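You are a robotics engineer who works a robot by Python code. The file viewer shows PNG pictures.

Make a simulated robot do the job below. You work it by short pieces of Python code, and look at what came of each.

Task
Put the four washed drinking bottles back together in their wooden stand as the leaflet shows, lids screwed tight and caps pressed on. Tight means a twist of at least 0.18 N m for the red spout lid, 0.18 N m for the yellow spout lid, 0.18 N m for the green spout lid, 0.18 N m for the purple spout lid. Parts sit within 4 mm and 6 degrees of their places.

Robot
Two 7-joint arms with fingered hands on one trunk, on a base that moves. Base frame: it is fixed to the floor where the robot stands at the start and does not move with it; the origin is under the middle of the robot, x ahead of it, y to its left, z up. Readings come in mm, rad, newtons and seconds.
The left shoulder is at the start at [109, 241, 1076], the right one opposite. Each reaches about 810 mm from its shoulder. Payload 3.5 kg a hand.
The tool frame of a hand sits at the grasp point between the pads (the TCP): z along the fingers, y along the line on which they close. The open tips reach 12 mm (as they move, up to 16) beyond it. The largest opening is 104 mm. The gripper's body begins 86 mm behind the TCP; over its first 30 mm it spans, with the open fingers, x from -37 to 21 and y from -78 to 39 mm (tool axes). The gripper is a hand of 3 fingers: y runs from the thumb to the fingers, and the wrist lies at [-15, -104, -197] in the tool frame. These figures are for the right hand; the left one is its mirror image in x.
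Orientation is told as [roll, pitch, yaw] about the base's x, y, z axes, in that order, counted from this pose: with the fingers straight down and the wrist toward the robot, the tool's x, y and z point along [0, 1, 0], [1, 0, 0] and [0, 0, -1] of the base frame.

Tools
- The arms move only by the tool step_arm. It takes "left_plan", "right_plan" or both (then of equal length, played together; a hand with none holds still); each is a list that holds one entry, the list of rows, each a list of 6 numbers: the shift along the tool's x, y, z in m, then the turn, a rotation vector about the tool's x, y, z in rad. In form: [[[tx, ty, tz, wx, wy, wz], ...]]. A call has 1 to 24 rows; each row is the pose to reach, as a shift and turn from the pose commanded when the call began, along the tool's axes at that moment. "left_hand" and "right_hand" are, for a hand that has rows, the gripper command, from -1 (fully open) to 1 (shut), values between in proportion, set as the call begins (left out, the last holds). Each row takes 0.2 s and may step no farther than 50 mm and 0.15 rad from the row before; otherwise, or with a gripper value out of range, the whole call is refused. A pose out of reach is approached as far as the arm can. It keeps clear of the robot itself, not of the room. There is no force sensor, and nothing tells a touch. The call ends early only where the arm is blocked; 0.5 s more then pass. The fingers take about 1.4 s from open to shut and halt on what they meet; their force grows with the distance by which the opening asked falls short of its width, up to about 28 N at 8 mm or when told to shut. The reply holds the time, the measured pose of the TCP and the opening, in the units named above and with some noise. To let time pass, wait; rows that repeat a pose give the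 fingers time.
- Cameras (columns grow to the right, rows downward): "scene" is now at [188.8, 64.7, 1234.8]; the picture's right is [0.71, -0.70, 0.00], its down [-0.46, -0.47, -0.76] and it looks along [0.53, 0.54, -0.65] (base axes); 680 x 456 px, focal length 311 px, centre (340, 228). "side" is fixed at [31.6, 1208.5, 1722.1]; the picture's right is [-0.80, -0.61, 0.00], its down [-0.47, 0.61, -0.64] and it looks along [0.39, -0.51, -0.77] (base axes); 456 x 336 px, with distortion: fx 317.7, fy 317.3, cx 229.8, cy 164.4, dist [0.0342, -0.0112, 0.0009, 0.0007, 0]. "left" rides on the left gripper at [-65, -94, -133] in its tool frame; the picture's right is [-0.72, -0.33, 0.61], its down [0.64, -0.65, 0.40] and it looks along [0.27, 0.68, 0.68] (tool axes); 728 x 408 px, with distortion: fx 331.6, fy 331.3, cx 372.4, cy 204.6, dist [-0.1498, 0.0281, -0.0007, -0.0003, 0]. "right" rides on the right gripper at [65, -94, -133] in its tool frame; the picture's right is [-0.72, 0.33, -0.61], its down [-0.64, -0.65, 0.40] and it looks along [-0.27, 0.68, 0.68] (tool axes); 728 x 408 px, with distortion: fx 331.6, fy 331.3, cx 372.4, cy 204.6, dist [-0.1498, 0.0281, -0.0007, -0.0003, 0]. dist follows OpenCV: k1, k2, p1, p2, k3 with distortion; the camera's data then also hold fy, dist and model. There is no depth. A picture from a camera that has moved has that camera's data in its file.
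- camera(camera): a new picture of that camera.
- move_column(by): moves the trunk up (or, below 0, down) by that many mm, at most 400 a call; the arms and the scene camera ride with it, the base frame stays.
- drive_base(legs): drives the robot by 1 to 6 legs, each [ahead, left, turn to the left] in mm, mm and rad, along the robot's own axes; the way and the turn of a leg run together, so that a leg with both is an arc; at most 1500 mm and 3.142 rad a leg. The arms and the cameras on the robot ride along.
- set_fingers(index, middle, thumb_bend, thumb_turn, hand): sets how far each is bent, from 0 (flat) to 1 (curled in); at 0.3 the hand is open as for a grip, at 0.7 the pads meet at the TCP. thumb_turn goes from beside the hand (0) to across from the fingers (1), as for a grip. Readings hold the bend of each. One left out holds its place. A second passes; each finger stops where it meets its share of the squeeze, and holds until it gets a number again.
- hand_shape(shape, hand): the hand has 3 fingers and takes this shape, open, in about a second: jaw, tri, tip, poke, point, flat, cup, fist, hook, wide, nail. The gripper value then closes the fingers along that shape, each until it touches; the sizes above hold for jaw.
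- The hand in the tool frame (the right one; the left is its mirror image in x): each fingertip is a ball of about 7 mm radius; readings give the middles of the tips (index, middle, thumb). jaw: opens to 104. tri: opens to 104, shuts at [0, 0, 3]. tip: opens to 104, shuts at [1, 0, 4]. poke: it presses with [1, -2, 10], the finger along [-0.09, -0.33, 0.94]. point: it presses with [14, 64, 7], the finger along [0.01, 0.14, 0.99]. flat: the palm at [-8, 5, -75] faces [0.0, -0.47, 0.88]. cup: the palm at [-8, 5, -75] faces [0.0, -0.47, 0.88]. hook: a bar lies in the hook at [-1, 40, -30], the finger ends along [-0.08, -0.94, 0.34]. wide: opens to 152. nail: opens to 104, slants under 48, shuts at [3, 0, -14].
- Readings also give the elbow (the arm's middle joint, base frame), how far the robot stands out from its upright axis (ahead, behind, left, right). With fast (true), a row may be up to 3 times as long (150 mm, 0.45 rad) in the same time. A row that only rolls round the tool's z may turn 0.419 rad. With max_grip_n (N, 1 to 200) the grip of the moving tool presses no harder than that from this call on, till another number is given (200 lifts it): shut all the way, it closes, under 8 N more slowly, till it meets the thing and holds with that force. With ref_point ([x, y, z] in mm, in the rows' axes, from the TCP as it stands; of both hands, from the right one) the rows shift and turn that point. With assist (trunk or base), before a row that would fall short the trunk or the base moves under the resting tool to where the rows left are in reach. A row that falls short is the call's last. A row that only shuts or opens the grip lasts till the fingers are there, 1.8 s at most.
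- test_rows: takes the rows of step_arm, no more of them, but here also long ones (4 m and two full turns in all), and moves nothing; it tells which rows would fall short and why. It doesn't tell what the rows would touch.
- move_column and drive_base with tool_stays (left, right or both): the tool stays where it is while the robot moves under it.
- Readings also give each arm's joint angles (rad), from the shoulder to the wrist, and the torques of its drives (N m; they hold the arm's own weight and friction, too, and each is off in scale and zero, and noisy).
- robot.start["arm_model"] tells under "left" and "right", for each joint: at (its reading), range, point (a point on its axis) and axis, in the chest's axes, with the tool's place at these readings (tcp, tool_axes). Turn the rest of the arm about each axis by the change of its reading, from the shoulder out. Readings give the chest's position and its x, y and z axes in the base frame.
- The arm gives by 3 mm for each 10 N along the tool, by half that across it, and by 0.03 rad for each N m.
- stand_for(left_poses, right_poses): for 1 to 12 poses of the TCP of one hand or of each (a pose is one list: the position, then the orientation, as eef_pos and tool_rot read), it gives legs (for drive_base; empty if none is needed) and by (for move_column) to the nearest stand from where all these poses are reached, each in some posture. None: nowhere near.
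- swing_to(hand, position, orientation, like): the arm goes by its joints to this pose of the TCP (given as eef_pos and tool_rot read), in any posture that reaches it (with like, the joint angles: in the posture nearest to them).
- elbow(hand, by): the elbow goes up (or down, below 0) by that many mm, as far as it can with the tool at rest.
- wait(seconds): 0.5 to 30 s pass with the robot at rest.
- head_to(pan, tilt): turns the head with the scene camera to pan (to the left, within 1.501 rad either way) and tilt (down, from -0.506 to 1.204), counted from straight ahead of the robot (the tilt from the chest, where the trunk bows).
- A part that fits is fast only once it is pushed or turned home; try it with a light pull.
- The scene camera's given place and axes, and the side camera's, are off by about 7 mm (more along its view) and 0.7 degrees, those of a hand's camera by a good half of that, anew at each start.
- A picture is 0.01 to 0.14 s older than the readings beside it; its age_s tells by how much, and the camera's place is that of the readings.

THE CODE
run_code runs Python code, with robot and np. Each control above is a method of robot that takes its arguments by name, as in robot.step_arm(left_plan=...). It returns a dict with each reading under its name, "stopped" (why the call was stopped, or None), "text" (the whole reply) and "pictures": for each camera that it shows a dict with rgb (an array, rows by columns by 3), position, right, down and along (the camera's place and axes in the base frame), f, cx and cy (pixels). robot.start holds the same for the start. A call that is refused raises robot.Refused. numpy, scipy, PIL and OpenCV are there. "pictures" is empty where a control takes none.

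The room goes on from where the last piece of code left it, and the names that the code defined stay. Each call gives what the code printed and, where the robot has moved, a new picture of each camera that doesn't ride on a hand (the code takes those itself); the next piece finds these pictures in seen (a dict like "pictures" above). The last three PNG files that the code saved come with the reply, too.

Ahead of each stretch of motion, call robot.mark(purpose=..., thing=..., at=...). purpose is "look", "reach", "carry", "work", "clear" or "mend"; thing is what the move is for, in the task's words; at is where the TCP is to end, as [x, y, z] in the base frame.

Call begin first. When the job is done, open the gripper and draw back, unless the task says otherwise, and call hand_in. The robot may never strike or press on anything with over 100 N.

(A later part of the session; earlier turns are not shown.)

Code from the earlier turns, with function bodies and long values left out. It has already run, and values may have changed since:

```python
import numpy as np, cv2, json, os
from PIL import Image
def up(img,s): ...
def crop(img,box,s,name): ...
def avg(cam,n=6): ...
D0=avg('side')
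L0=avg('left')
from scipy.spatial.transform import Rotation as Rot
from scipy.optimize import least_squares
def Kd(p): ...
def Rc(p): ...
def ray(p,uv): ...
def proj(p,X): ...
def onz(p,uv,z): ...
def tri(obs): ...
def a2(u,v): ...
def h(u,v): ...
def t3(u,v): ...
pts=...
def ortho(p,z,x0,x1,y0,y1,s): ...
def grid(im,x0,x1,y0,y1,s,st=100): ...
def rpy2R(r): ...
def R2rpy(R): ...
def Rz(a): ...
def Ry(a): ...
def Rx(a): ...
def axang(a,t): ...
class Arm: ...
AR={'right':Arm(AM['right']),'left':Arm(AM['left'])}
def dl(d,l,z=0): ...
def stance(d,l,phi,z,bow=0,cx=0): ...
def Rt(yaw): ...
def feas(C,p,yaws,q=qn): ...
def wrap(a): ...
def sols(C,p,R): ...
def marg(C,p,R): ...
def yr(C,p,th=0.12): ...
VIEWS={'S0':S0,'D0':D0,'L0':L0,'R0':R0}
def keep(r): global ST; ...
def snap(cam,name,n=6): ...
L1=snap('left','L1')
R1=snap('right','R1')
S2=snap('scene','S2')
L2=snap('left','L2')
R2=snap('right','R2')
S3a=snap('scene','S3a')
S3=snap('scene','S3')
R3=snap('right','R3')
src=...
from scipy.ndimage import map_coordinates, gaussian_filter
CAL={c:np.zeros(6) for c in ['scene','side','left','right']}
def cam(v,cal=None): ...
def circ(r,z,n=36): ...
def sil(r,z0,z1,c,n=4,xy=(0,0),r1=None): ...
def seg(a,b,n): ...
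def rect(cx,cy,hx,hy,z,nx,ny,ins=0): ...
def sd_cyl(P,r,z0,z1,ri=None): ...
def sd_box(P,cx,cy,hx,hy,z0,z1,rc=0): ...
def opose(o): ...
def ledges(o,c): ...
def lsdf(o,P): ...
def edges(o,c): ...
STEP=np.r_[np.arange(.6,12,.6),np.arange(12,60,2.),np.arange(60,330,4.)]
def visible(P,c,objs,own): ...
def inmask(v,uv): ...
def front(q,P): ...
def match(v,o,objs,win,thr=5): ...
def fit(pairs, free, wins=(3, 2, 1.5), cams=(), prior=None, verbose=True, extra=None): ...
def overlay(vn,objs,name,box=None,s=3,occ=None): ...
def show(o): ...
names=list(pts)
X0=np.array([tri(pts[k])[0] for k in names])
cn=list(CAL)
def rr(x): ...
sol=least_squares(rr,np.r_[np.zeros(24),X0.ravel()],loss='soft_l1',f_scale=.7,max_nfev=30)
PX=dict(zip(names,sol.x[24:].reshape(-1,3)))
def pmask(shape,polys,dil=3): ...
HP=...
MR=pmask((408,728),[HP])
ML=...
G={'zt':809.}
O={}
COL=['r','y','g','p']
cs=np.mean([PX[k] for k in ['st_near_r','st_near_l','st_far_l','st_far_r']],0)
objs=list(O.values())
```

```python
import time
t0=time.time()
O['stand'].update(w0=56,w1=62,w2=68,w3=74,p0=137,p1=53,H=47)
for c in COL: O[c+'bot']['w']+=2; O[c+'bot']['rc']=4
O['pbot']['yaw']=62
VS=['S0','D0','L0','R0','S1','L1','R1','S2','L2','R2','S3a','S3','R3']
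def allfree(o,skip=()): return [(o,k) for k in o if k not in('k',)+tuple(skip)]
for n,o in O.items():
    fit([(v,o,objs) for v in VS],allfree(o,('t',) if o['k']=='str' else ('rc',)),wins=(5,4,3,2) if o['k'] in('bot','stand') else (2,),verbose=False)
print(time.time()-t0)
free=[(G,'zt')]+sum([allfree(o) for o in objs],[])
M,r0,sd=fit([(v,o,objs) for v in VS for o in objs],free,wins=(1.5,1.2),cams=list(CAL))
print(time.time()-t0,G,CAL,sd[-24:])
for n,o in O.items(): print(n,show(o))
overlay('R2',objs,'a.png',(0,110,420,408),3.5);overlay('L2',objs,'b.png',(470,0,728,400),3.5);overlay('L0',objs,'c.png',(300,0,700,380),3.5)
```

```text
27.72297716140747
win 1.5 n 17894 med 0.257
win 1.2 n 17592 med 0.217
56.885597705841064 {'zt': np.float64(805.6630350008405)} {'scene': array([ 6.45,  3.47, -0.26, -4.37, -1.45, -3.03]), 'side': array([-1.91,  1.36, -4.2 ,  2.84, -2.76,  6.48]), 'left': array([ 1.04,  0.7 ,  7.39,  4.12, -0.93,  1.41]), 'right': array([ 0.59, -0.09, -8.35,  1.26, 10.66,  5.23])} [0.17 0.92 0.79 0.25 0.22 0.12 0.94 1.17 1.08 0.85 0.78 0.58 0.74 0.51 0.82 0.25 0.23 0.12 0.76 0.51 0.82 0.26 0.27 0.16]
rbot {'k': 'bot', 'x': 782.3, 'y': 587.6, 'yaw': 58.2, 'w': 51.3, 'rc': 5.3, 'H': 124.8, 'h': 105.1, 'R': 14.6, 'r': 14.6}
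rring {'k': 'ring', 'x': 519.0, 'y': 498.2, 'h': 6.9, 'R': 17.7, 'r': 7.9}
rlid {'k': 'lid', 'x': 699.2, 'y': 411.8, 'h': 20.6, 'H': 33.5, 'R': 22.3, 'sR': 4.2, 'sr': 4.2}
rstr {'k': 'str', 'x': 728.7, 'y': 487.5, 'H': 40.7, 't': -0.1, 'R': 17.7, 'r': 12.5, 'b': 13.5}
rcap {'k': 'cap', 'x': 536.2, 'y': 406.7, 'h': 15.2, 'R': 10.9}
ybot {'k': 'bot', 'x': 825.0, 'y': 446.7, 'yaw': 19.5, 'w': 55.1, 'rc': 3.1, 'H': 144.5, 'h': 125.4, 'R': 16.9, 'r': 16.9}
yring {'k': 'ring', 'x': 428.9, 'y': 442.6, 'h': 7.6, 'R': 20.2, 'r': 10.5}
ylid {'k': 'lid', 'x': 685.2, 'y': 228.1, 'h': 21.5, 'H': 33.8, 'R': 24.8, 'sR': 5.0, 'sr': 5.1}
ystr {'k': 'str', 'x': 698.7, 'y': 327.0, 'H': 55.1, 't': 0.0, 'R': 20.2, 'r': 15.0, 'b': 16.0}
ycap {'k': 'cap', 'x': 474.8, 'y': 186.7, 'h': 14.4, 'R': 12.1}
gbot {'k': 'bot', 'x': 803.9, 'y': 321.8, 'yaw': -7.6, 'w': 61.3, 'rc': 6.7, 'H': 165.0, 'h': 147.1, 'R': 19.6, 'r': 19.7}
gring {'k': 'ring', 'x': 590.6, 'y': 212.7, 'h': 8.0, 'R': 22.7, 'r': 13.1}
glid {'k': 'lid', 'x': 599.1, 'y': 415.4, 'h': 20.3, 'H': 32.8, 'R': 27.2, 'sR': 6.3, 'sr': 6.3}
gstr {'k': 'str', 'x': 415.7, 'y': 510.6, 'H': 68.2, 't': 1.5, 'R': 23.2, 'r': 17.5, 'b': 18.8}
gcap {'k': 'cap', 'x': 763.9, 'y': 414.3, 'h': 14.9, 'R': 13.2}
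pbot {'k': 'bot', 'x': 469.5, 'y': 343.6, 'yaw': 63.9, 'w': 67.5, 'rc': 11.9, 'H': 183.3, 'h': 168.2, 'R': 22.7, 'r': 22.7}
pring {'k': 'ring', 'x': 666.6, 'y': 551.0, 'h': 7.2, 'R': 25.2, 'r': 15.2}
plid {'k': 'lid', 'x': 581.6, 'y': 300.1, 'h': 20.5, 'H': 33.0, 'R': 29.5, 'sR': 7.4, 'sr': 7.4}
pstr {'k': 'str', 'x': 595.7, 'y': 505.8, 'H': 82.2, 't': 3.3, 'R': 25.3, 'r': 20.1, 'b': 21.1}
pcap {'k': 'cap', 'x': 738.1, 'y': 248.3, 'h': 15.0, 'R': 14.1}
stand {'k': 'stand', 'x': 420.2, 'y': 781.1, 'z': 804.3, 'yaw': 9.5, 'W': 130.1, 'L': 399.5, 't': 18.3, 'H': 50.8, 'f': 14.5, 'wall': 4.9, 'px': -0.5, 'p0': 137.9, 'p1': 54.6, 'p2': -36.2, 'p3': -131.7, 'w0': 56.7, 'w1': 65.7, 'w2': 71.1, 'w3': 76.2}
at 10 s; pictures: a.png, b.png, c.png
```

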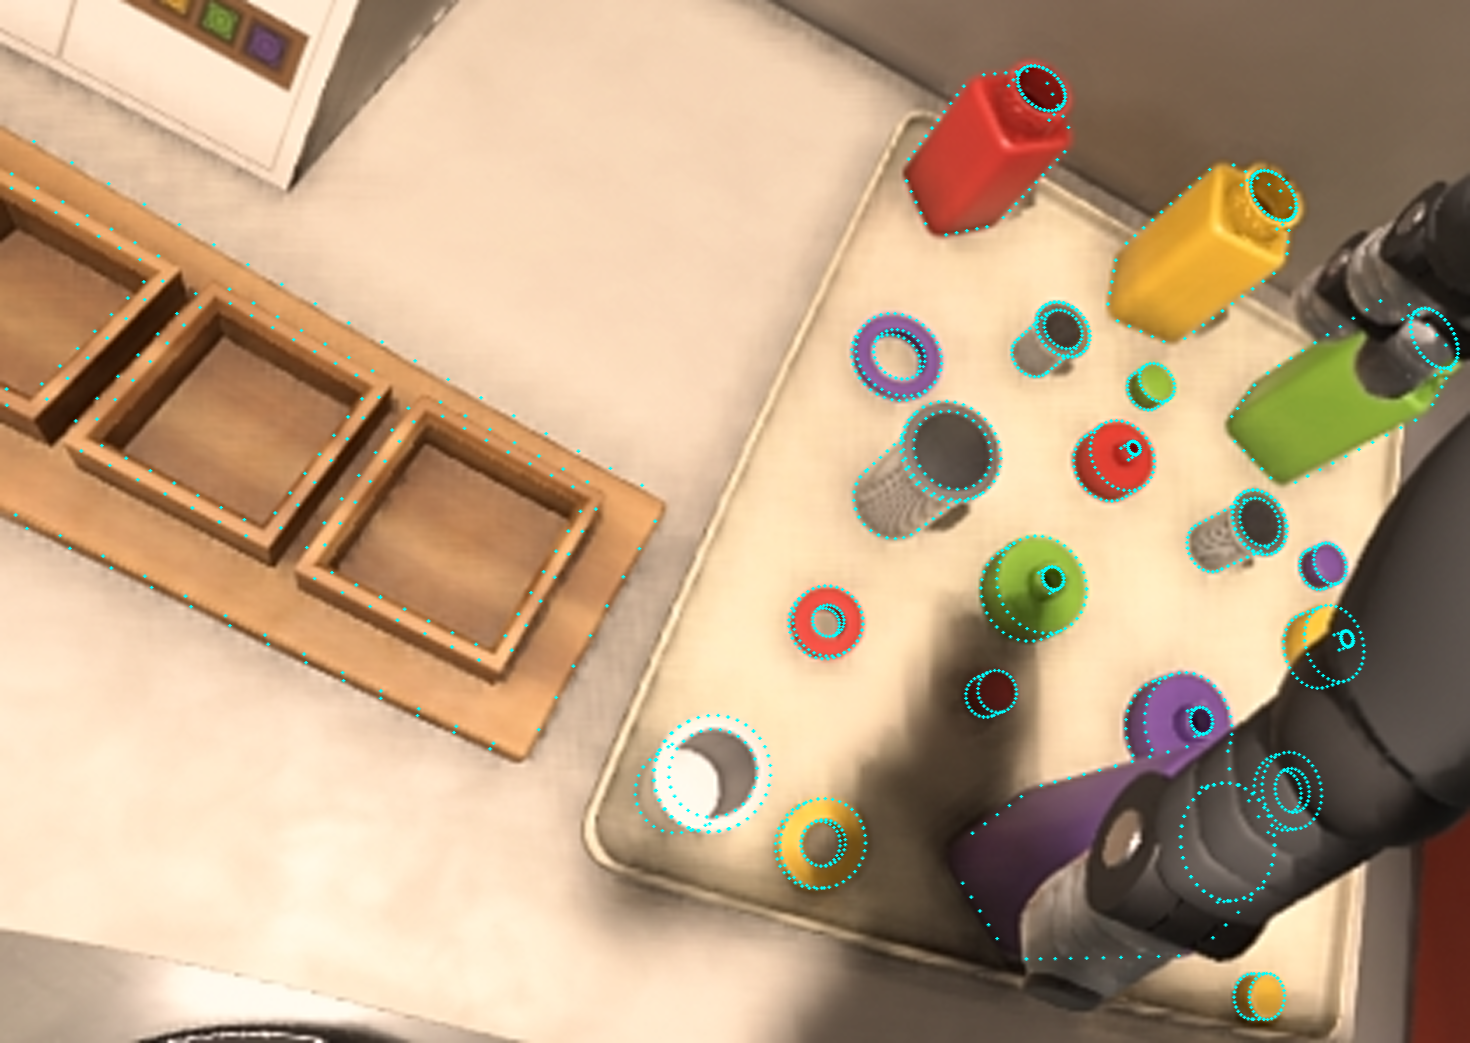

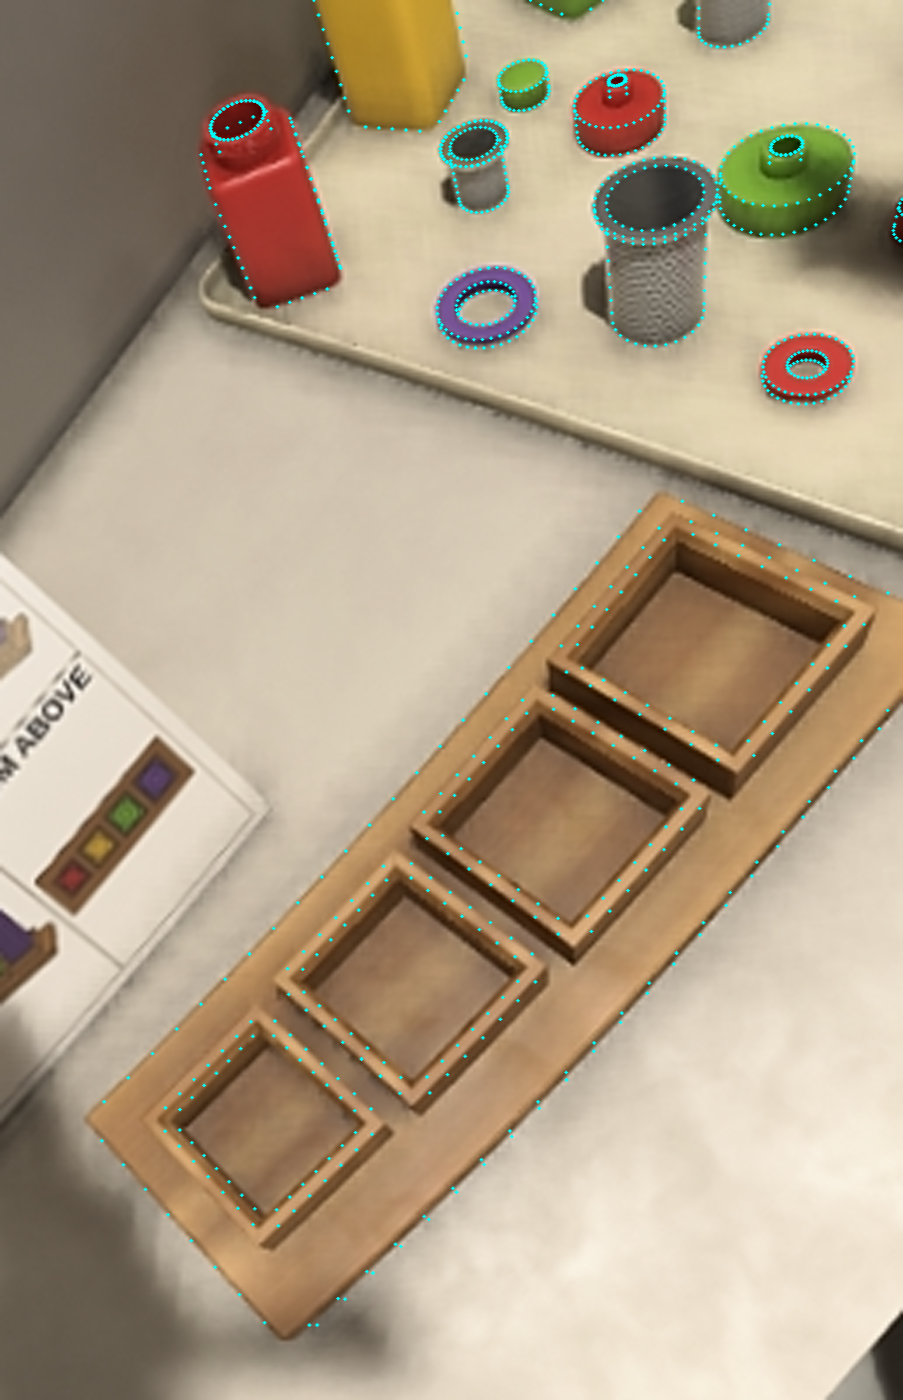

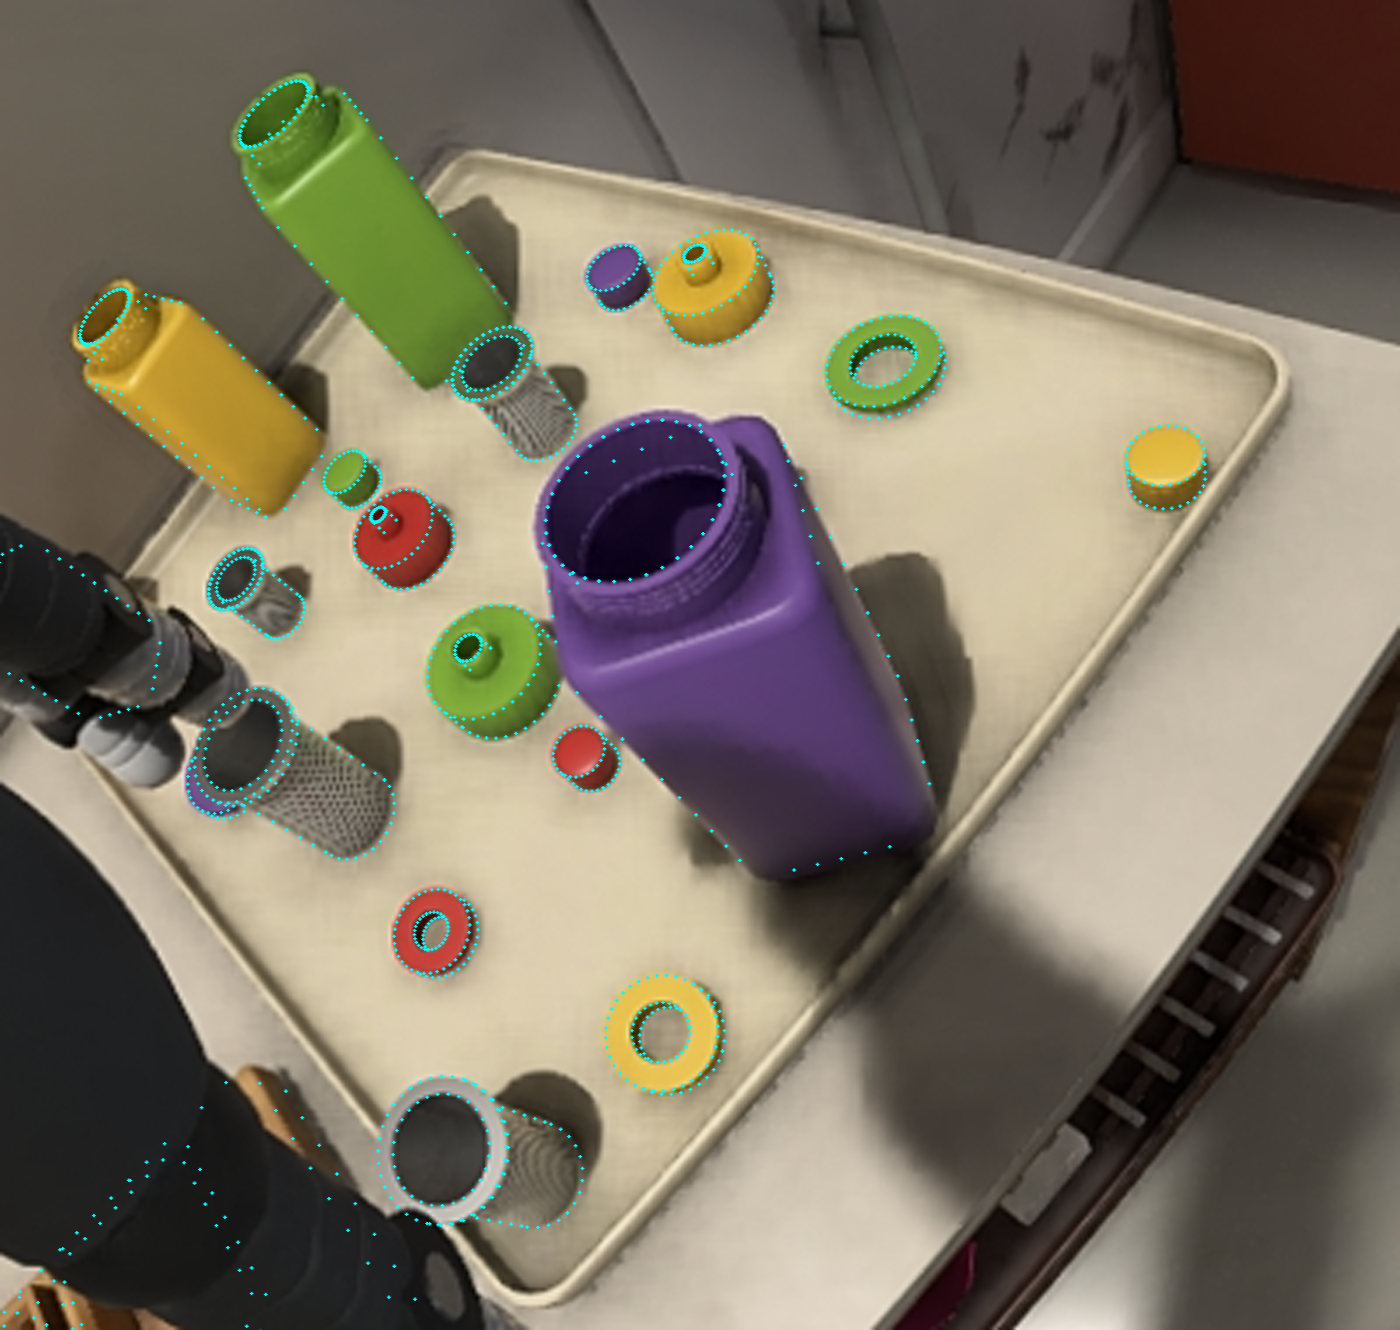

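```python
def cz(o,s): return lambda u,v:(o[0]+u/s-.5,o[1]+v/s-.5)
a=cz((470,0),3.5);b=cz((0,110),3.5)
qL,qR=cam('L2'),cam('R2')
for u,v in [((680,543),(585,503)),((853,617),(492,656)),((732,757),(320,566)),((567,665),(428,422)),((678,521),(606,494)),((876,611),(500,677)),((735,772),(296,574)),((548,662),(422,399))]:
    X,e=tri([(qL,a(*u)),(qR,b(*v))]); p,R=opose(O['stand']); print(X,R.T@(X-p),e)
ims=[]
for n in ['L2','R2','R3','S2']:
    q=cam(n); s=O['stand'];p,R=opose(s)
    xs=np.arange(70,-70,-1/3.);ys=np.arange(205,-205,-1/3.);X,Y=np.meshgrid(xs,ys,indexing='ij')
    W=np.c_[X.ravel(),Y.ravel(),np.full(X.size,852-p[2])]@R.T+p;uv=proj(q,W).astype(np.float32)
    im=cv2.remap(q['rgb'],uv[:,0].reshape(X.shape),uv[:,1].reshape(X.shape),cv2.INTER_CUBIC)
    ims.append(im)
Image.fromarray(np.vstack(ims[:2])).save('a.png');Image.fromarray(np.vstack(ims[2:])).save('b.png')
```

```text
[483.54 620.19 844.9 ] [  35.9  -169.19   40.64] [[-0.7, -0.5], [-0.5, 0.7]]
[410.15 607.96 850.15] [ -38.5  -169.14   45.89] [[0.3, 0.2], [0.2, -0.3]]
[399.68 680.96 847.83] [-36.78 -95.41  43.57] [[0.1, 0.1], [0.1, -0.1]]
[473.61 692.59 842.22] [ 38.06 -96.14  37.97] [[0.7, 0.5], [0.5, -0.7]]
[489.6  615.46 851.4 ] [  41.09 -174.86   47.14] [[-1.0, -0.7], [-0.7, 1.0]]
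[406.06 600.4  849.09] [ -43.79 -175.92   44.83] [[0.7, 0.4], [0.4, -0.6]]
[393.03 685.24 849.21] [-42.62 -90.09  44.95] [[0.9, 0.7], [0.6, -0.9]]
[477.13 699.44 850.43] [ 42.66 -89.98  46.18] [[0.6, 0.5], [0.5, -0.7]]
at 10 s; pictures: a.png, b.png
```

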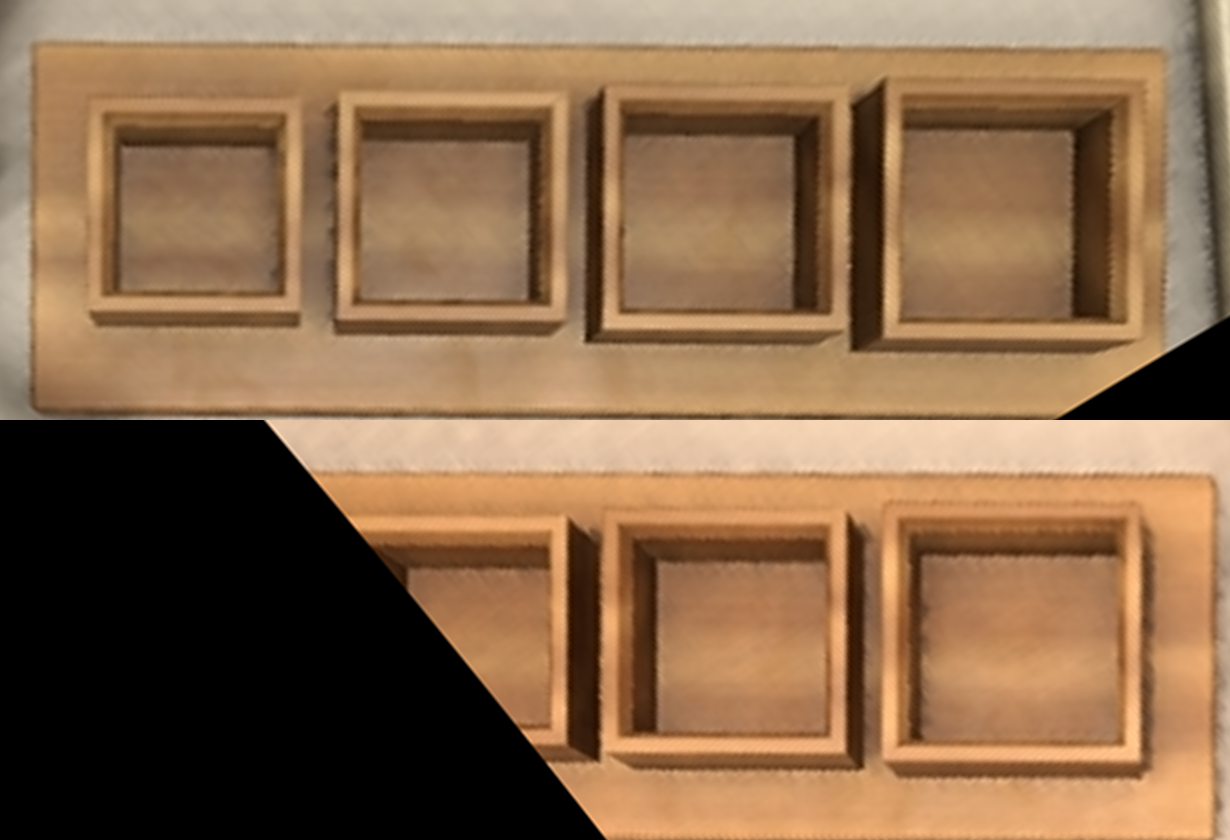

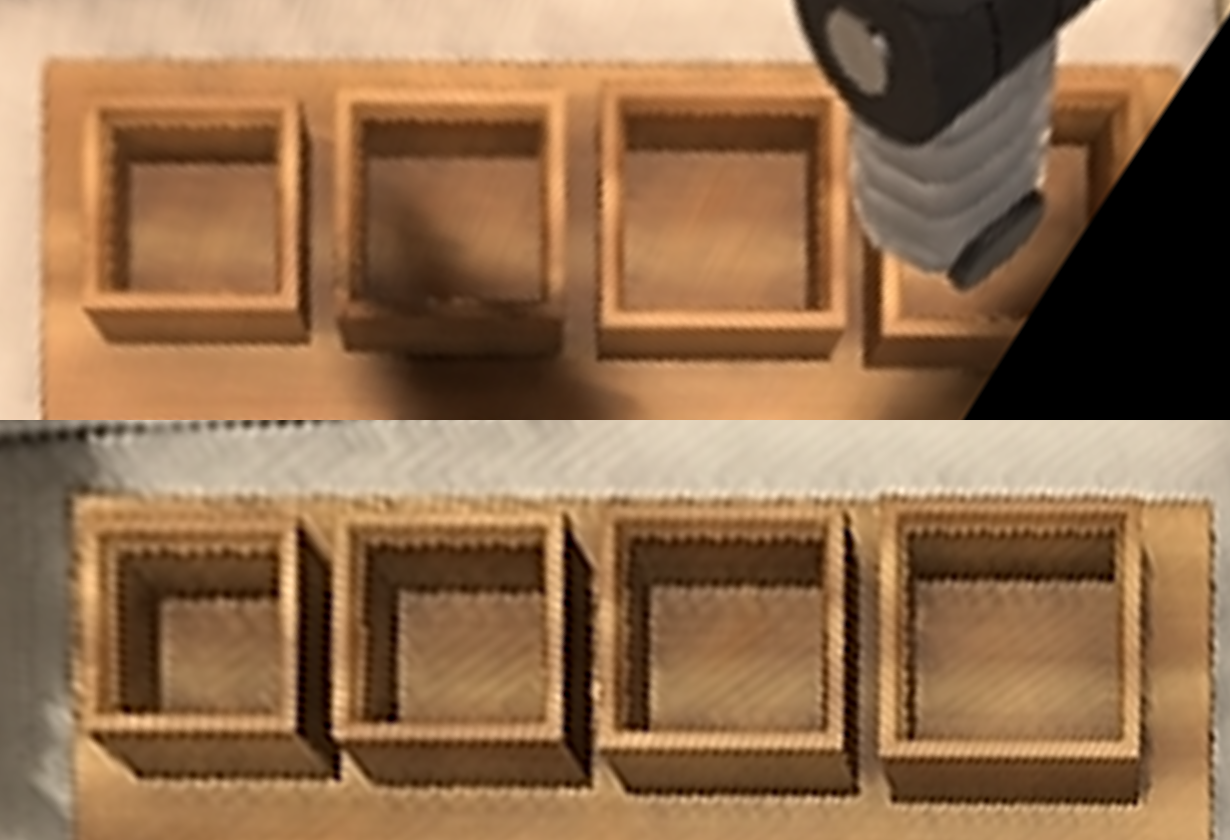

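```python
src=src.replace("""w=o['w%d'%i]/2;E+=rect(o['px'],o['p%d'%i],w,w,o['H'],7,7,1)+rect(o['px'],o['p%d'%i],w+o['wall'],w+o['wall'],o['H'],7,7,1)+rect(o['px'],o['p%d'%i],w,w,o['f'],5,5,3)""",
"""w=(o['w0']+i*o['dw'])/2;c_=(o['px'],o['p0']-i*o['dp']-o['dw']*i*(i-1)/2);wo=w+o['wall'];wc=w+o['ch'];E+=rect(*c_,wc,wc,o['H'],7,7,1)+rect(*c_,wo,wo,o['H'],7,7,1)+rect(*c_,w,w,o['f'],5,5,3)+rect(*c_,w,w,o['H']-o['cz'],5,5,3)+rect(*c_,wo,wo,o['t'],5,5,3)""")
src=src.replace("""w=o['w%d'%i]/2;d=np.minimum(d,np.maximum(sd_box(P,o['px'],o['p%d'%i],w+o['wall'],w+o['wall'],0,o['H']),-sd_box(P,o['px'],o['p%d'%i],w,w,o['f'],999)))""",
"""w=(o['w0']+i*o['dw'])/2;c_=(o['px'],o['p0']-i*o['dp']-o['dw']*i*(i-1)/2);wi=w+np.clip((P[...,2]-o['H']+o['cz'])/o['cz'],0,1)*o['ch'];d=np.minimum(d,np.maximum(sd_box(P,*c_,w+o['wall'],w+o['wall'],0,o['H']),-sd_box(P,*c_,wi,wi,o['f'],999)))""")
src=src.replace("""    if '_f' not in v:""","""    if o['k']!='stand':
        p_,R_=opose(o);dist=np.linalg.norm(P[idx]-q['position'],axis=1);issil=np.zeros(len(idx),bool);tt=np.r_[-STEP[:70][::-1],0,STEP[:70]]
        for sg in(-1,1):
            rv=ray(q,uv+sg*n*.35);X=q['position']+rv[:,None]*(dist[:,None]+tt[None])[...,None];issil|=lsdf(o,(X-p_)@R_).min(1)>0
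        dv=uv[None]-uv[:,None];dn=np.abs((dv*n[:,None]).sum(-1));dt=np.abs((dv*t[:,None]).sum(-1));sp=np.median(np.linalg.norm(np.diff(uv,axis=0),axis=1))
        near=((dn<2.6)&(dt<.6*sp)&(np.abs(idx[None]-idx[:,None])>2)).any(1)
        k=issil|(~near if o['k']!='str' else (~near))
        if o.get('silonly'): k=issil
        if k.sum()<3: return None
        idx,uv,t,n=idx[k],uv[k],t[k],n[k]
    if '_f' not in v:""")
src=src.replace("""    g=np.linalg.norm(prof[:,4:]-prof[:,:-4],axis=-1)""","""    if o['k'] not in('str','stand'):
        e_=np.array(WHITE[v['cam']]);e_=e_/np.linalg.norm(e_);prof=prof-.65*(prof@e_)[...,None]*e_
    g=np.linalg.norm(prof[:,4:]-prof[:,:-4],axis=-1)""")
src=src.replace("CAL={c:np.zeros(6) for c in ['scene','side','left','right']}","pass")
src=src.replace("a=np.arange(n)*2*np.pi/n;","n*=2;a=np.arange(n)*2*np.pi/n;")
open('fitlib.py','w').write(src); exec(src)
WHITE={}
for c,n in [('scene','S0'),('side','D0'),('left','L0'),('right','R1')]:
    u=proj(cam(n),[640,360,808]).round().astype(int);WHITE[c]=VIEWS[n]['rgb'][u[1]-2:u[1]+3,u[0]-2:u[0]+3].reshape(-1,3).mean(0)
print(WHITE)
G['zt']=808.
s=O['stand']
for k in ['p1','p2','p3','w1','w2','w3']: s.pop(k)
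s.update(yaw=9.2,px=.8,p0=140.7,dp=86,dw=5,w0=55,wall=8,ch=3.3,cz=5,H=47.5,t=16,f=16)
for i,c in enumerate(COL):
    Rn=17.5+2.5*i
    O[c+'bot'].update(R=Rn,r=Rn-2.5,rc=5,w=51+5*i,H=O[c+'bot']['H']-2.3);O[c+'bot']['h']=O[c+'bot']['H']-18
    O[c+'ring'].update(R=Rn,r=Rn-10,h=5);O[c+'lid'].update(h=18.5,H=31,sR=7+i,sr=4+i);O[c+'cap'].update(h=12.5);O[c+'str'].update(t=2,R=Rn,H=O[c+'str']['H']-2.3)
t0=time.time()
free=[(G,'zt')]+sum([allfree(o,{'str':('t',),'bot':('R','r'),'lid':('sR',),'stand':('cz','ch')}.get(o['k'],())) for o in objs],[])
M,r0,sd=fit([(v,o,objs) for v in VS for o in objs],free,wins=(2,1.5,1.2),cams=list(CAL))
print(time.time()-t0,G,CAL,sd[-24:])
for n,o in O.items(): print(n,show(o))
overlay('R2',objs,'a.png',(0,110,420,408),3.5);overlay('L0',objs,'c.png',(300,0,700,380),3.5)
```

```text
{'scene': array([239.88, 223.96, 186.68]), 'side': array([243.08, 234.76, 194.72]), 'left': array([66.2 , 42.88, 88.24]), 'right': array([252.16, 225.16, 182.68])}
win 2 n 21271 med 0.241
win 1.5 n 21303 med 0.216
win 1.2 n 21027 med 0.202
49.40146350860596 {'zt': np.float64(804.6904248336984)} {'scene': array([ 6.32,  2.91,  0.68, -5.92, -1.41, -2.8 ]), 'side': array([-3.19,  1.  , -5.26,  2.06, -1.86,  6.45]), 'left': array([ 1.33,  0.95,  7.74,  3.64, -0.68,  1.4 ]), 'right': array([-0.02, -0.8 , -8.04, -0.15, 10.45,  4.85])} [0.16 0.91 0.79 0.23 0.2  0.11 0.87 1.12 1.06 0.78 0.72 0.56 0.74 0.51 0.82 0.24 0.23 0.11 0.75 0.51 0.82 0.25 0.27 0.15]
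rbot {'k': 'bot', 'x': 782.3, 'y': 587.1, 'yaw': 57.7, 'w': 50.5, 'rc': 4.1, 'H': 123.1, 'h': 105.0, 'R': 17.5, 'r': 15.0}
rring {'k': 'ring', 'x': 518.8, 'y': 498.3, 'h': 7.3, 'R': 17.6, 'r': 7.8}
rlid {'k': 'lid', 'x': 699.0, 'y': 411.9, 'h': 20.6, 'H': 33.1, 'R': 22.3, 'sR': 7.0, 'sr': 4.0}
rstr {'k': 'str', 'x': 728.5, 'y': 487.7, 'H': 40.9, 't': 2.0, 'R': 17.6, 'r': 12.4, 'b': 13.2}
rcap {'k': 'cap', 'x': 536.2, 'y': 406.8, 'h': 15.3, 'R': 10.9}
ybot {'k': 'bot', 'x': 824.6, 'y': 446.7, 'yaw': 20.1, 'w': 55.0, 'rc': 3.3, 'H': 146.2, 'h': 124.9, 'R': 20.0, 'r': 17.5}
yring {'k': 'ring', 'x': 428.9, 'y': 442.7, 'h': 7.9, 'R': 20.1, 'r': 10.5}
ylid {'k': 'lid', 'x': 684.9, 'y': 228.2, 'h': 21.8, 'H': 34.1, 'R': 24.6, 'sR': 8.0, 'sr': 5.0}
ystr {'k': 'str', 'x': 698.5, 'y': 327.2, 'H': 55.4, 't': 2.0, 'R': 20.1, 'r': 14.9, 'b': 15.6}
ycap {'k': 'cap', 'x': 474.3, 'y': 187.1, 'h': 15.2, 'R': 12.0}
gbot {'k': 'bot', 'x': 804.7, 'y': 322.0, 'yaw': -7.6, 'w': 59.9, 'rc': 3.3, 'H': 165.6, 'h': 145.8, 'R': 22.5, 'r': 20.0}
gring {'k': 'ring', 'x': 590.5, 'y': 212.9, 'h': 8.4, 'R': 22.8, 'r': 13.1}
glid {'k': 'lid', 'x': 598.2, 'y': 415.8, 'h': 21.0, 'H': 30.0, 'R': 27.3, 'sR': 9.0, 'sr': 6.3}
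gstr {'k': 'str', 'x': 415.8, 'y': 510.8, 'H': 68.4, 't': 2.0, 'R': 23.1, 'r': 17.5, 'b': 18.4}
gcap {'k': 'cap', 'x': 763.7, 'y': 414.4, 'h': 14.9, 'R': 13.2}
pbot {'k': 'bot', 'x': 469.6, 'y': 343.8, 'yaw': 63.7, 'w': 67.6, 'rc': 12.3, 'H': 184.4, 'h': 168.3, 'R': 25.0, 'r': 22.5}
pring {'k': 'ring', 'x': 666.6, 'y': 551.1, 'h': 7.3, 'R': 25.1, 'r': 15.0}
plid {'k': 'lid', 'x': 581.3, 'y': 300.2, 'h': 20.8, 'H': 31.0, 'R': 29.7, 'sR': 10.0, 'sr': 7.0}
pstr {'k': 'str', 'x': 595.5, 'y': 506.0, 'H': 82.4, 't': 2.0, 'R': 25.4, 'r': 20.1, 'b': 21.0}
pcap {'k': 'cap', 'x': 737.9, 'y': 248.5, 'h': 15.1, 'R': 14.1}
stand {'k': 'stand', 'x': 420.3, 'y': 781.2, 'z': 803.0, 'yaw': 9.2, 'W': 129.8, 'L': 399.5, 't': 19.0, 'H': 51.0, 'f': 20.1, 'wall': 8.2, 'px': 0.1, 'p0': 140.3, 'w0': 54.7, 'dp': 85.7, 'dw': 4.9, 'ch': 3.3, 'cz': 5.0}
at 10 s; pictures: a.png, c.png
```

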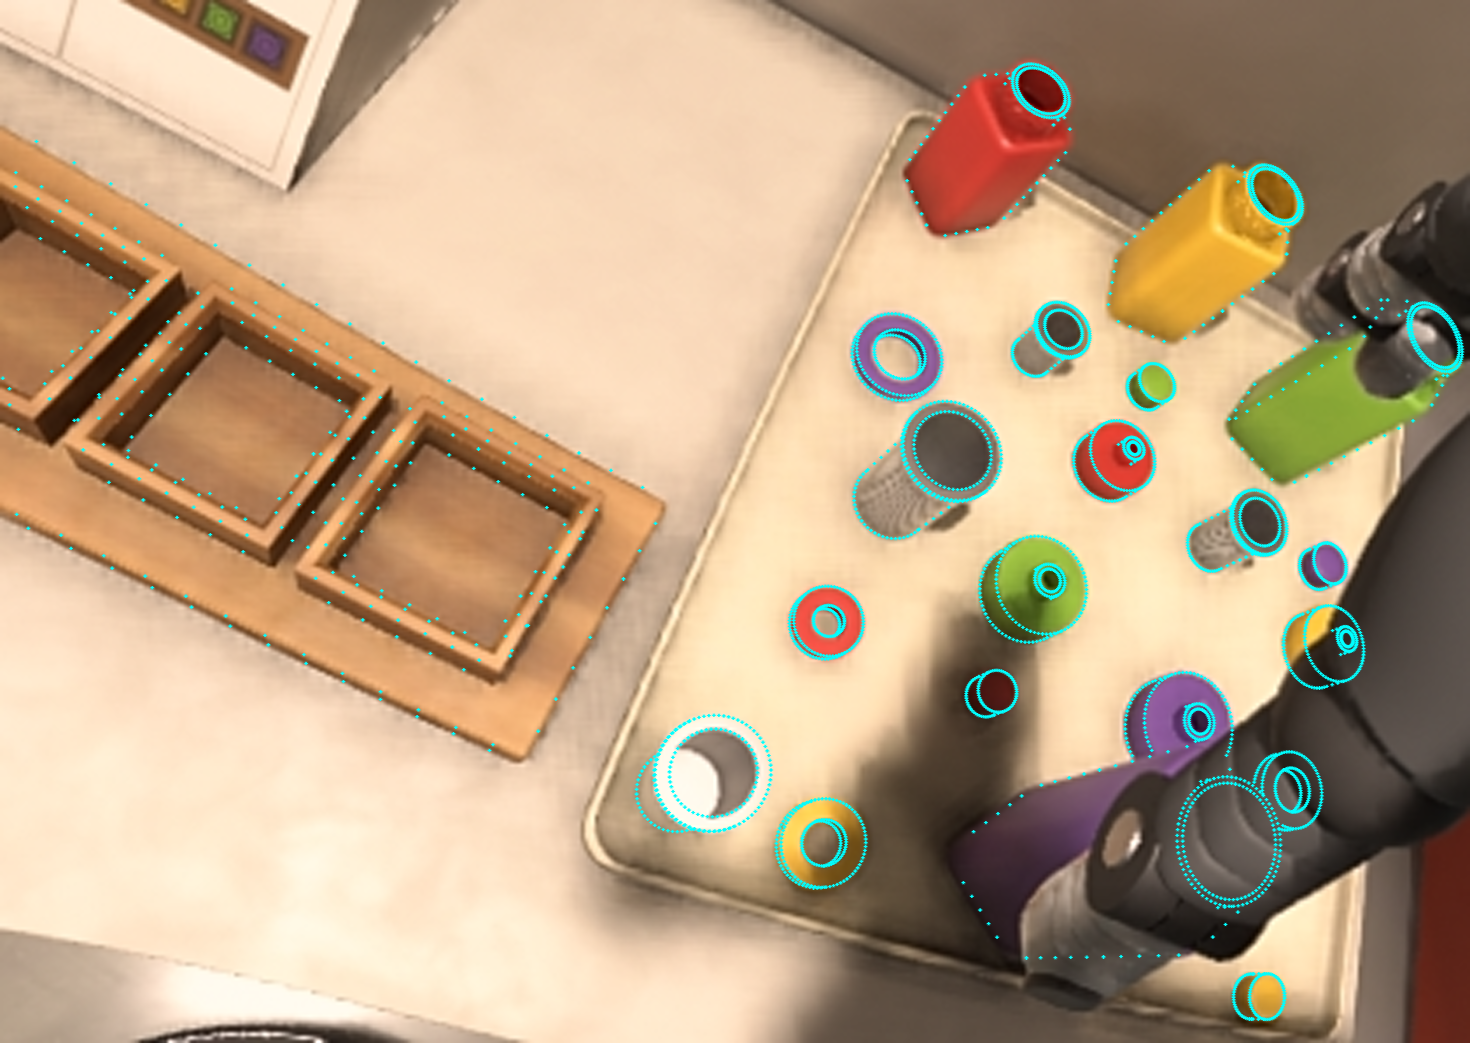

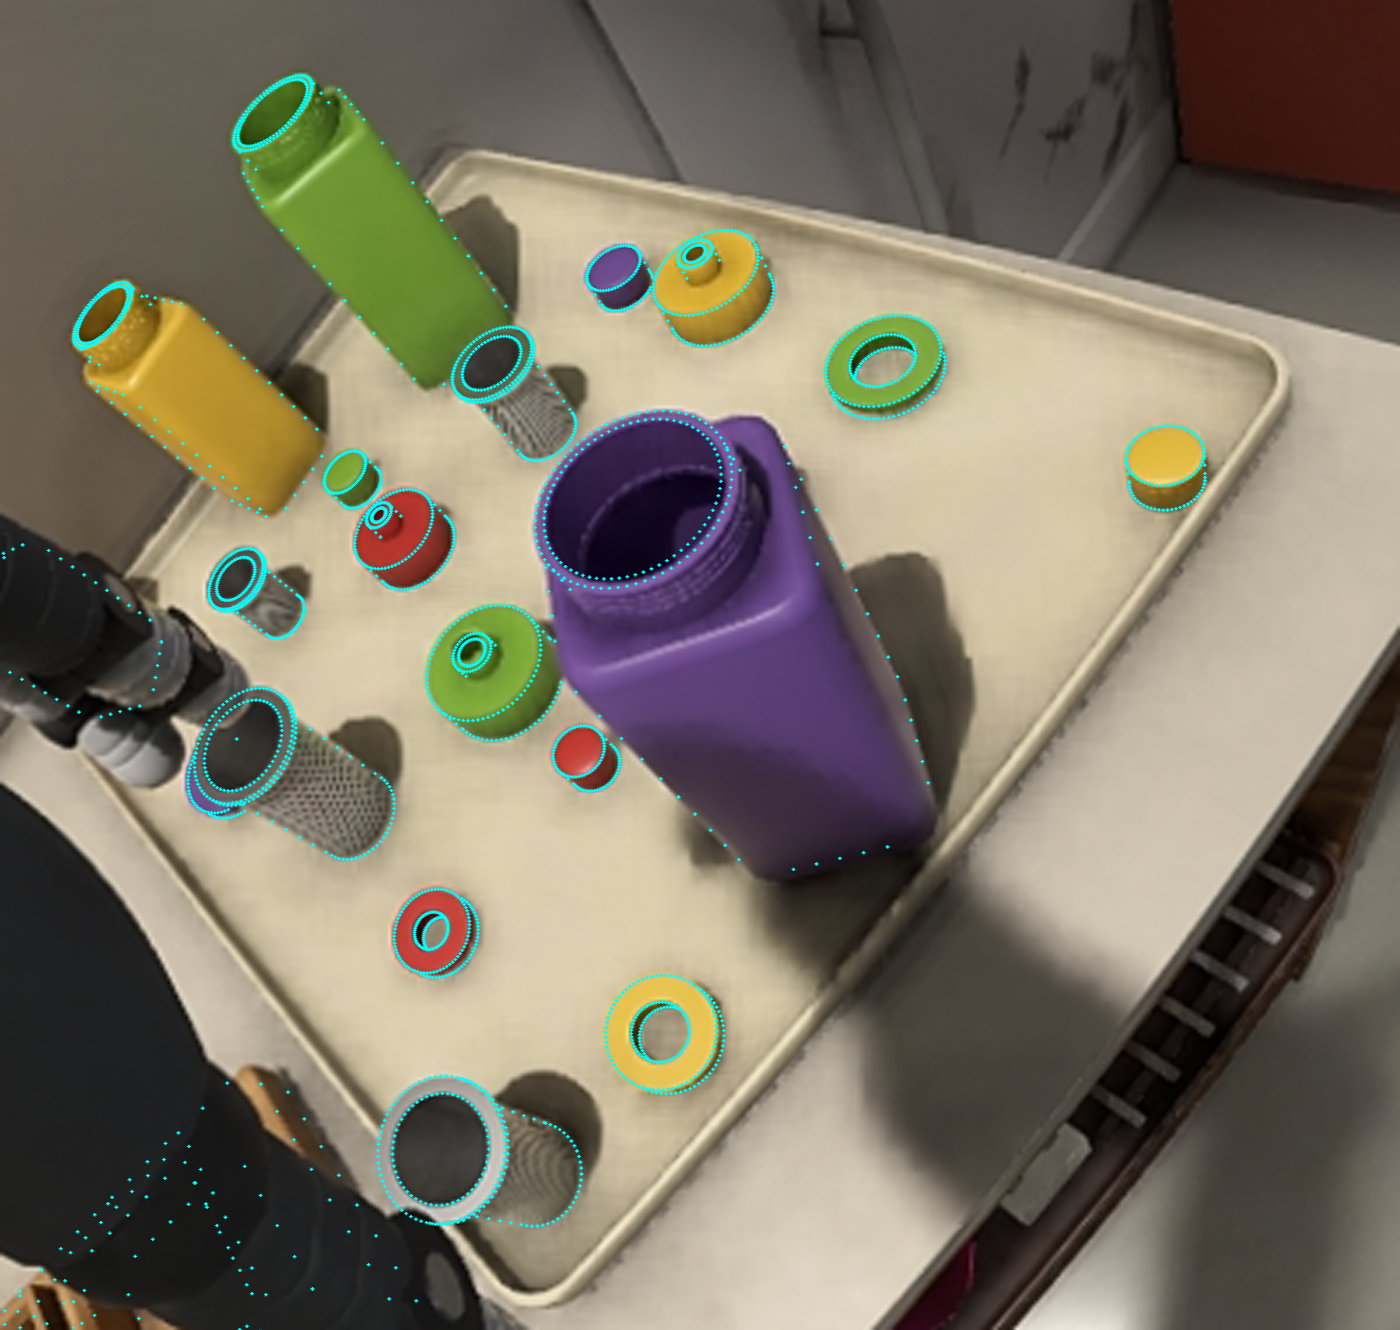

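```python
u=proj(cam('L0'),[540,230,808]).round().astype(int);WHITE['left']=L0['rgb'][u[1]-2:u[1]+3,u[0]-2:u[0]+3].reshape(-1,3).mean(0);print(WHITE['left'])
def zoom(vn,X,half=30,size=360):
    v=VIEWS[vn];q=cam(v);X=np.array(X,float);d=X-q['position'];D=np.linalg.norm(d);d/=D
    rt=np.cross(d,[0,0,1.]);rt/=np.linalg.norm(rt);dn=np.cross(d,rt);g=(np.arange(size)-size/2+.5)*2*half/size
    W=X+g[None,:,None]*rt+g[:,None,None]*dn;uv=proj(q,W.reshape(-1,3)).astype(np.float32).reshape(size,size,2)
    im=cv2.remap(v['rgb'],uv[...,0],uv[...,1],cv2.INTER_CUBIC);cv2.putText(im,vn,(4,16),0,.55,(0,255,255),1);return im
def sheet(ims,n,name):
    ims=ims+[np.zeros_like(ims[0])]*((-len(ims))%n);Image.fromarray(np.vstack([np.hstack(ims[i:i+n]) for i in range(0,len(ims),n)])).save(name)
def at(o,z=0): return opose(o)[0]+[0,0,z]
sheet([zoom(v,at(O[n],z),35) for v,n,z in [('S0','gring',5),('R0','gring',5),('S0','yring',5),('L2','pring',5),('S0','gstr',55),('L2','pstr',70),('R0','plid',15),('R0','ycap',8),('L0','pbot',178),('S0','pbot',175),('S3','pbot',175),('R1','pbot',175)]],4,'a.png')
o=O['pbot'];o.update(w=65,rc=4,h=165,H=185,yaw=65)
for c in COL: O[c+'bot'].update(rc=4)
M,r0,sd=fit([(v,o,objs) for v in VS],[(o,k) for k in['x','y','yaw','w','h','H']],wins=(4,3,2,1.5));print(show(o))
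overlay('L0',objs,'c.png',(420,90,620,280),5)
```

```text
[216.88 204.48 171.72]
win 4 n 563 med 0.596
win 3 n 555 med 0.54
win 2 n 536 med 0.451
win 1.5 n 494 med 0.4
{'k': 'bot', 'x': 469.7, 'y': 343.8, 'yaw': 62.7, 'w': 65.4, 'rc': 4.0, 'H': 184.4, 'h': 163.8, 'R': 25.0, 'r': 22.5}
at 10 s; pictures: a.png, c.png
```

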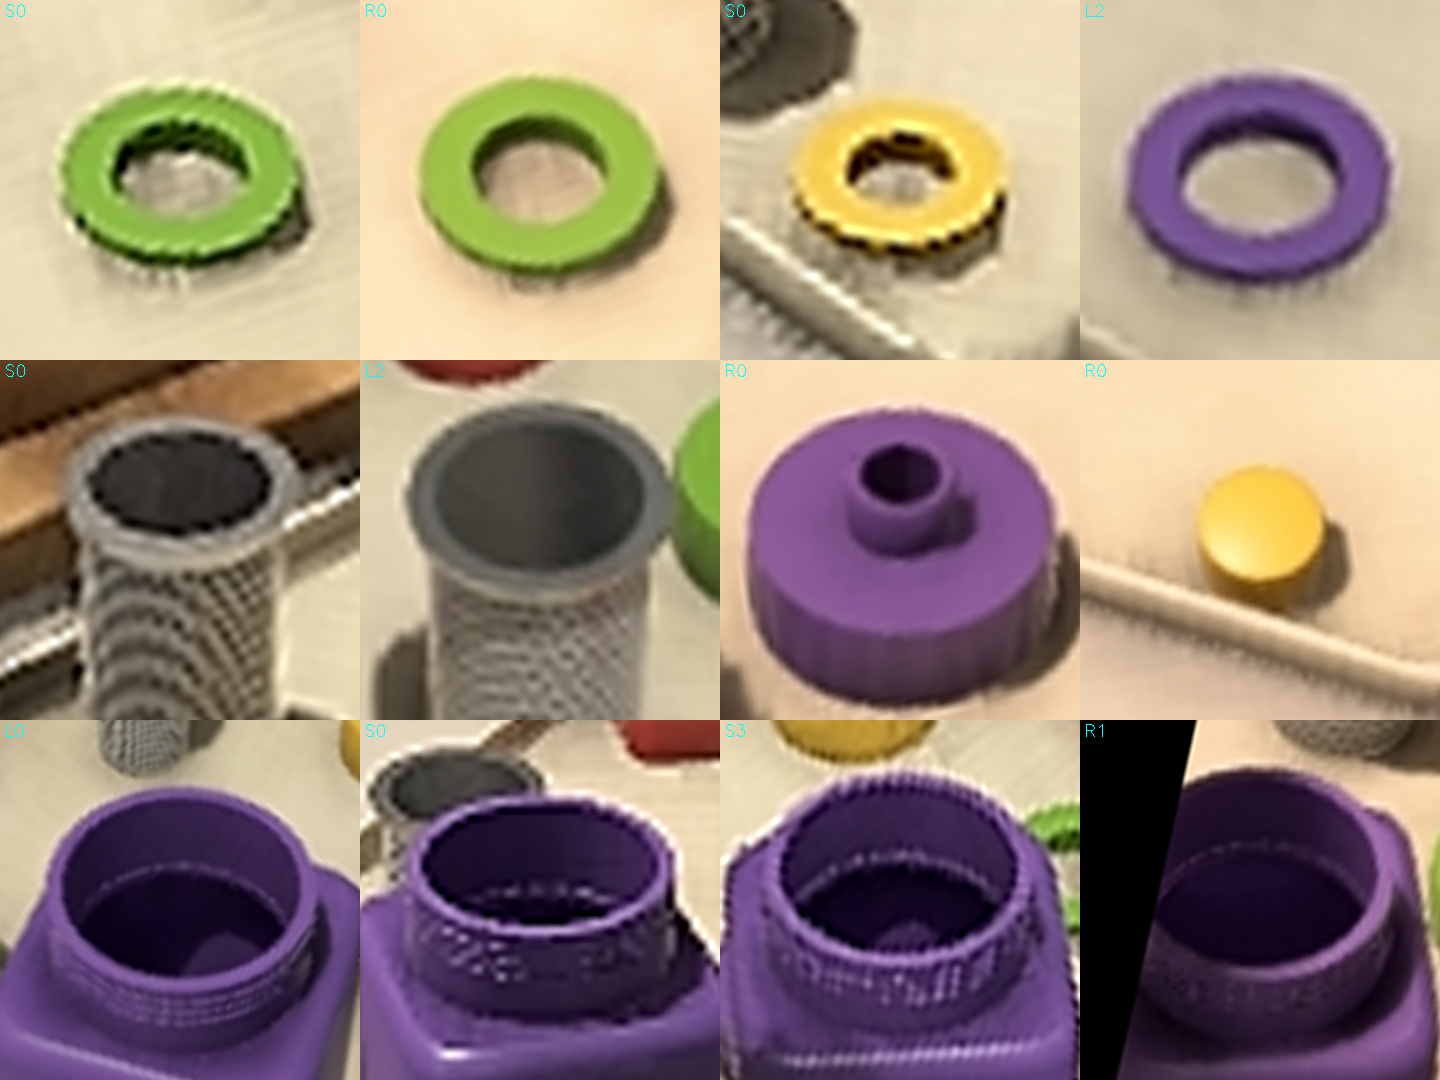

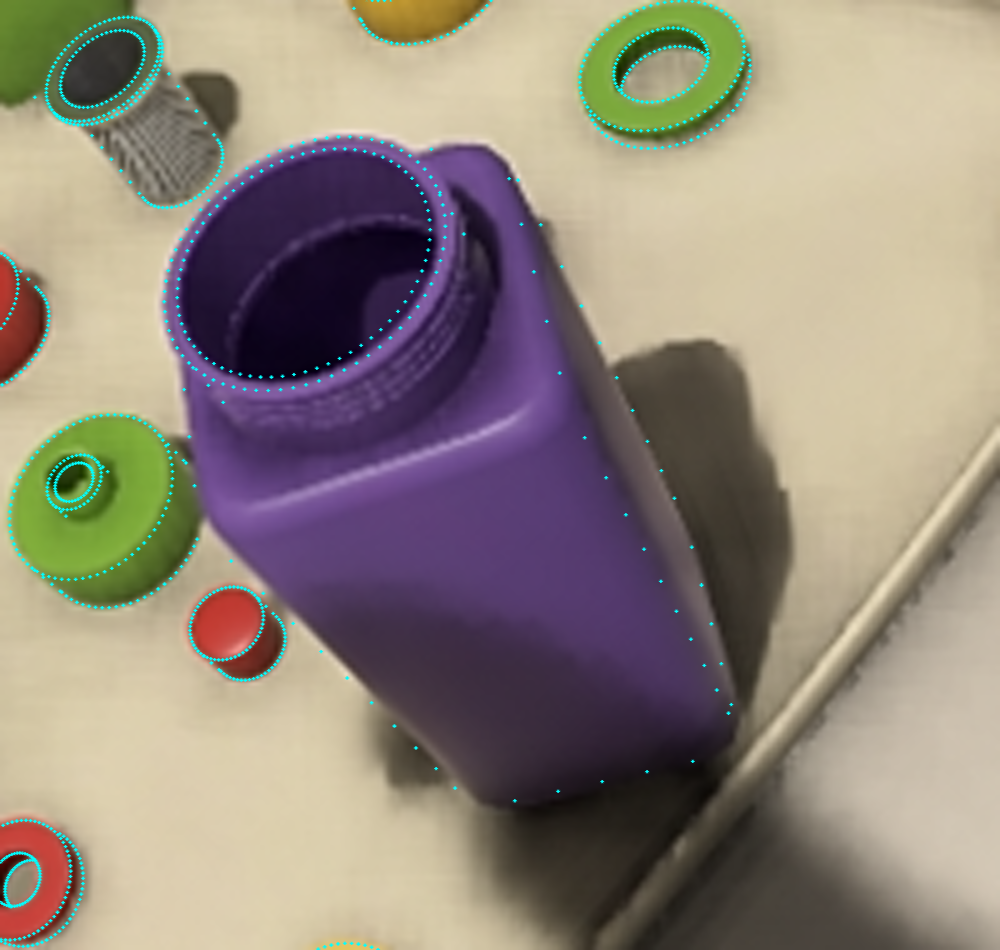

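```python
src=src.replace("circ(o['R'],0),circ(o['r'],0,28)]","circ(o['R'],o['h']-o['t']),circ(o['r'],0,28),circ(o['r']+3,0,28)]")
src=src.replace("return sd_cyl(P,o['R'],0,o['h'],o['r'])","return np.minimum(sd_cyl(P,o['R'],o['h']-o['t'],o['h'],o['r']),sd_cyl(P,o['r']+3,0,o['h'],o['r']))")
exec(src)
for c in COL: O[c+'ring']['t']=3; O[c+'str']['t']=3
a=cz((420,90),5);q=cam('L0')
for (u,v,z) in [((260,508),(510,420),967),((515,805),(715,767),807)]:
    A=onz(q,a(*u),z);B=onz(q,a(*v),z);d=B-A;print(A,B,np.degrees(np.arctan2(d[1],d[0]))%90)
for y0,rc in [(58,4),(58,8),(66,4),(66,8),(72,6)]:
    o=dict(O['pbot']);o.update(yaw=y0,rc=rc,w=65)
    M,r0,sd=fit([(v,o,[o]) for v in VS],[(o,k) for k in['x','y','yaw','w','h','H','rc']],wins=(4,3,2,1.5),verbose=False);print(show(o),np.mean(np.minimum(np.abs(np.concatenate(r0)),1)))
sheet([zoom(v,at(O['pbot'],92),110,480) for v in ['L0','L1','S0','S3','R1','D0']],3,'a.png')
```

```text
[451.85 375.95 967.  ] [433.06 335.97 967.  ] 64.82795667554518
[449.83 378.19 807.  ] [426.83 336.87 807.  ] 60.9088448900974
{'k': 'bot', 'x': 469.7, 'y': 343.8, 'yaw': 63.6, 'w': 67.5, 'rc': 12.1, 'H': 184.4, 'h': 168.1, 'R': 25.0, 'r': 22.5} 0.36547884082894233
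{'k': 'bot', 'x': 469.6, 'y': 343.8, 'yaw': 63.6, 'w': 67.5, 'rc': 12.1, 'H': 184.4, 'h': 168.1, 'R': 25.0, 'r': 22.5} 0.36750037835147586
{'k': 'bot', 'x': 469.6, 'y': 343.8, 'yaw': 63.6, 'w': 67.5, 'rc': 12.1, 'H': 184.4, 'h': 168.2, 'R': 25.0, 'r': 22.5} 0.3688038287306366
{'k': 'bot', 'x': 469.6, 'y': 343.8, 'yaw': 63.7, 'w': 67.6, 'rc': 12.1, 'H': 184.4, 'h': 168.2, 'R': 25.0, 'r': 22.5} 0.3678656616170287
{'k': 'bot', 'x': 469.6, 'y': 343.8, 'yaw': 63.7, 'w': 67.6, 'rc': 12.1, 'H': 184.5, 'h': 168.2, 'R': 25.0, 'r': 22.5} 0.3640518351247328
at 10 s; pictures: a.png
```

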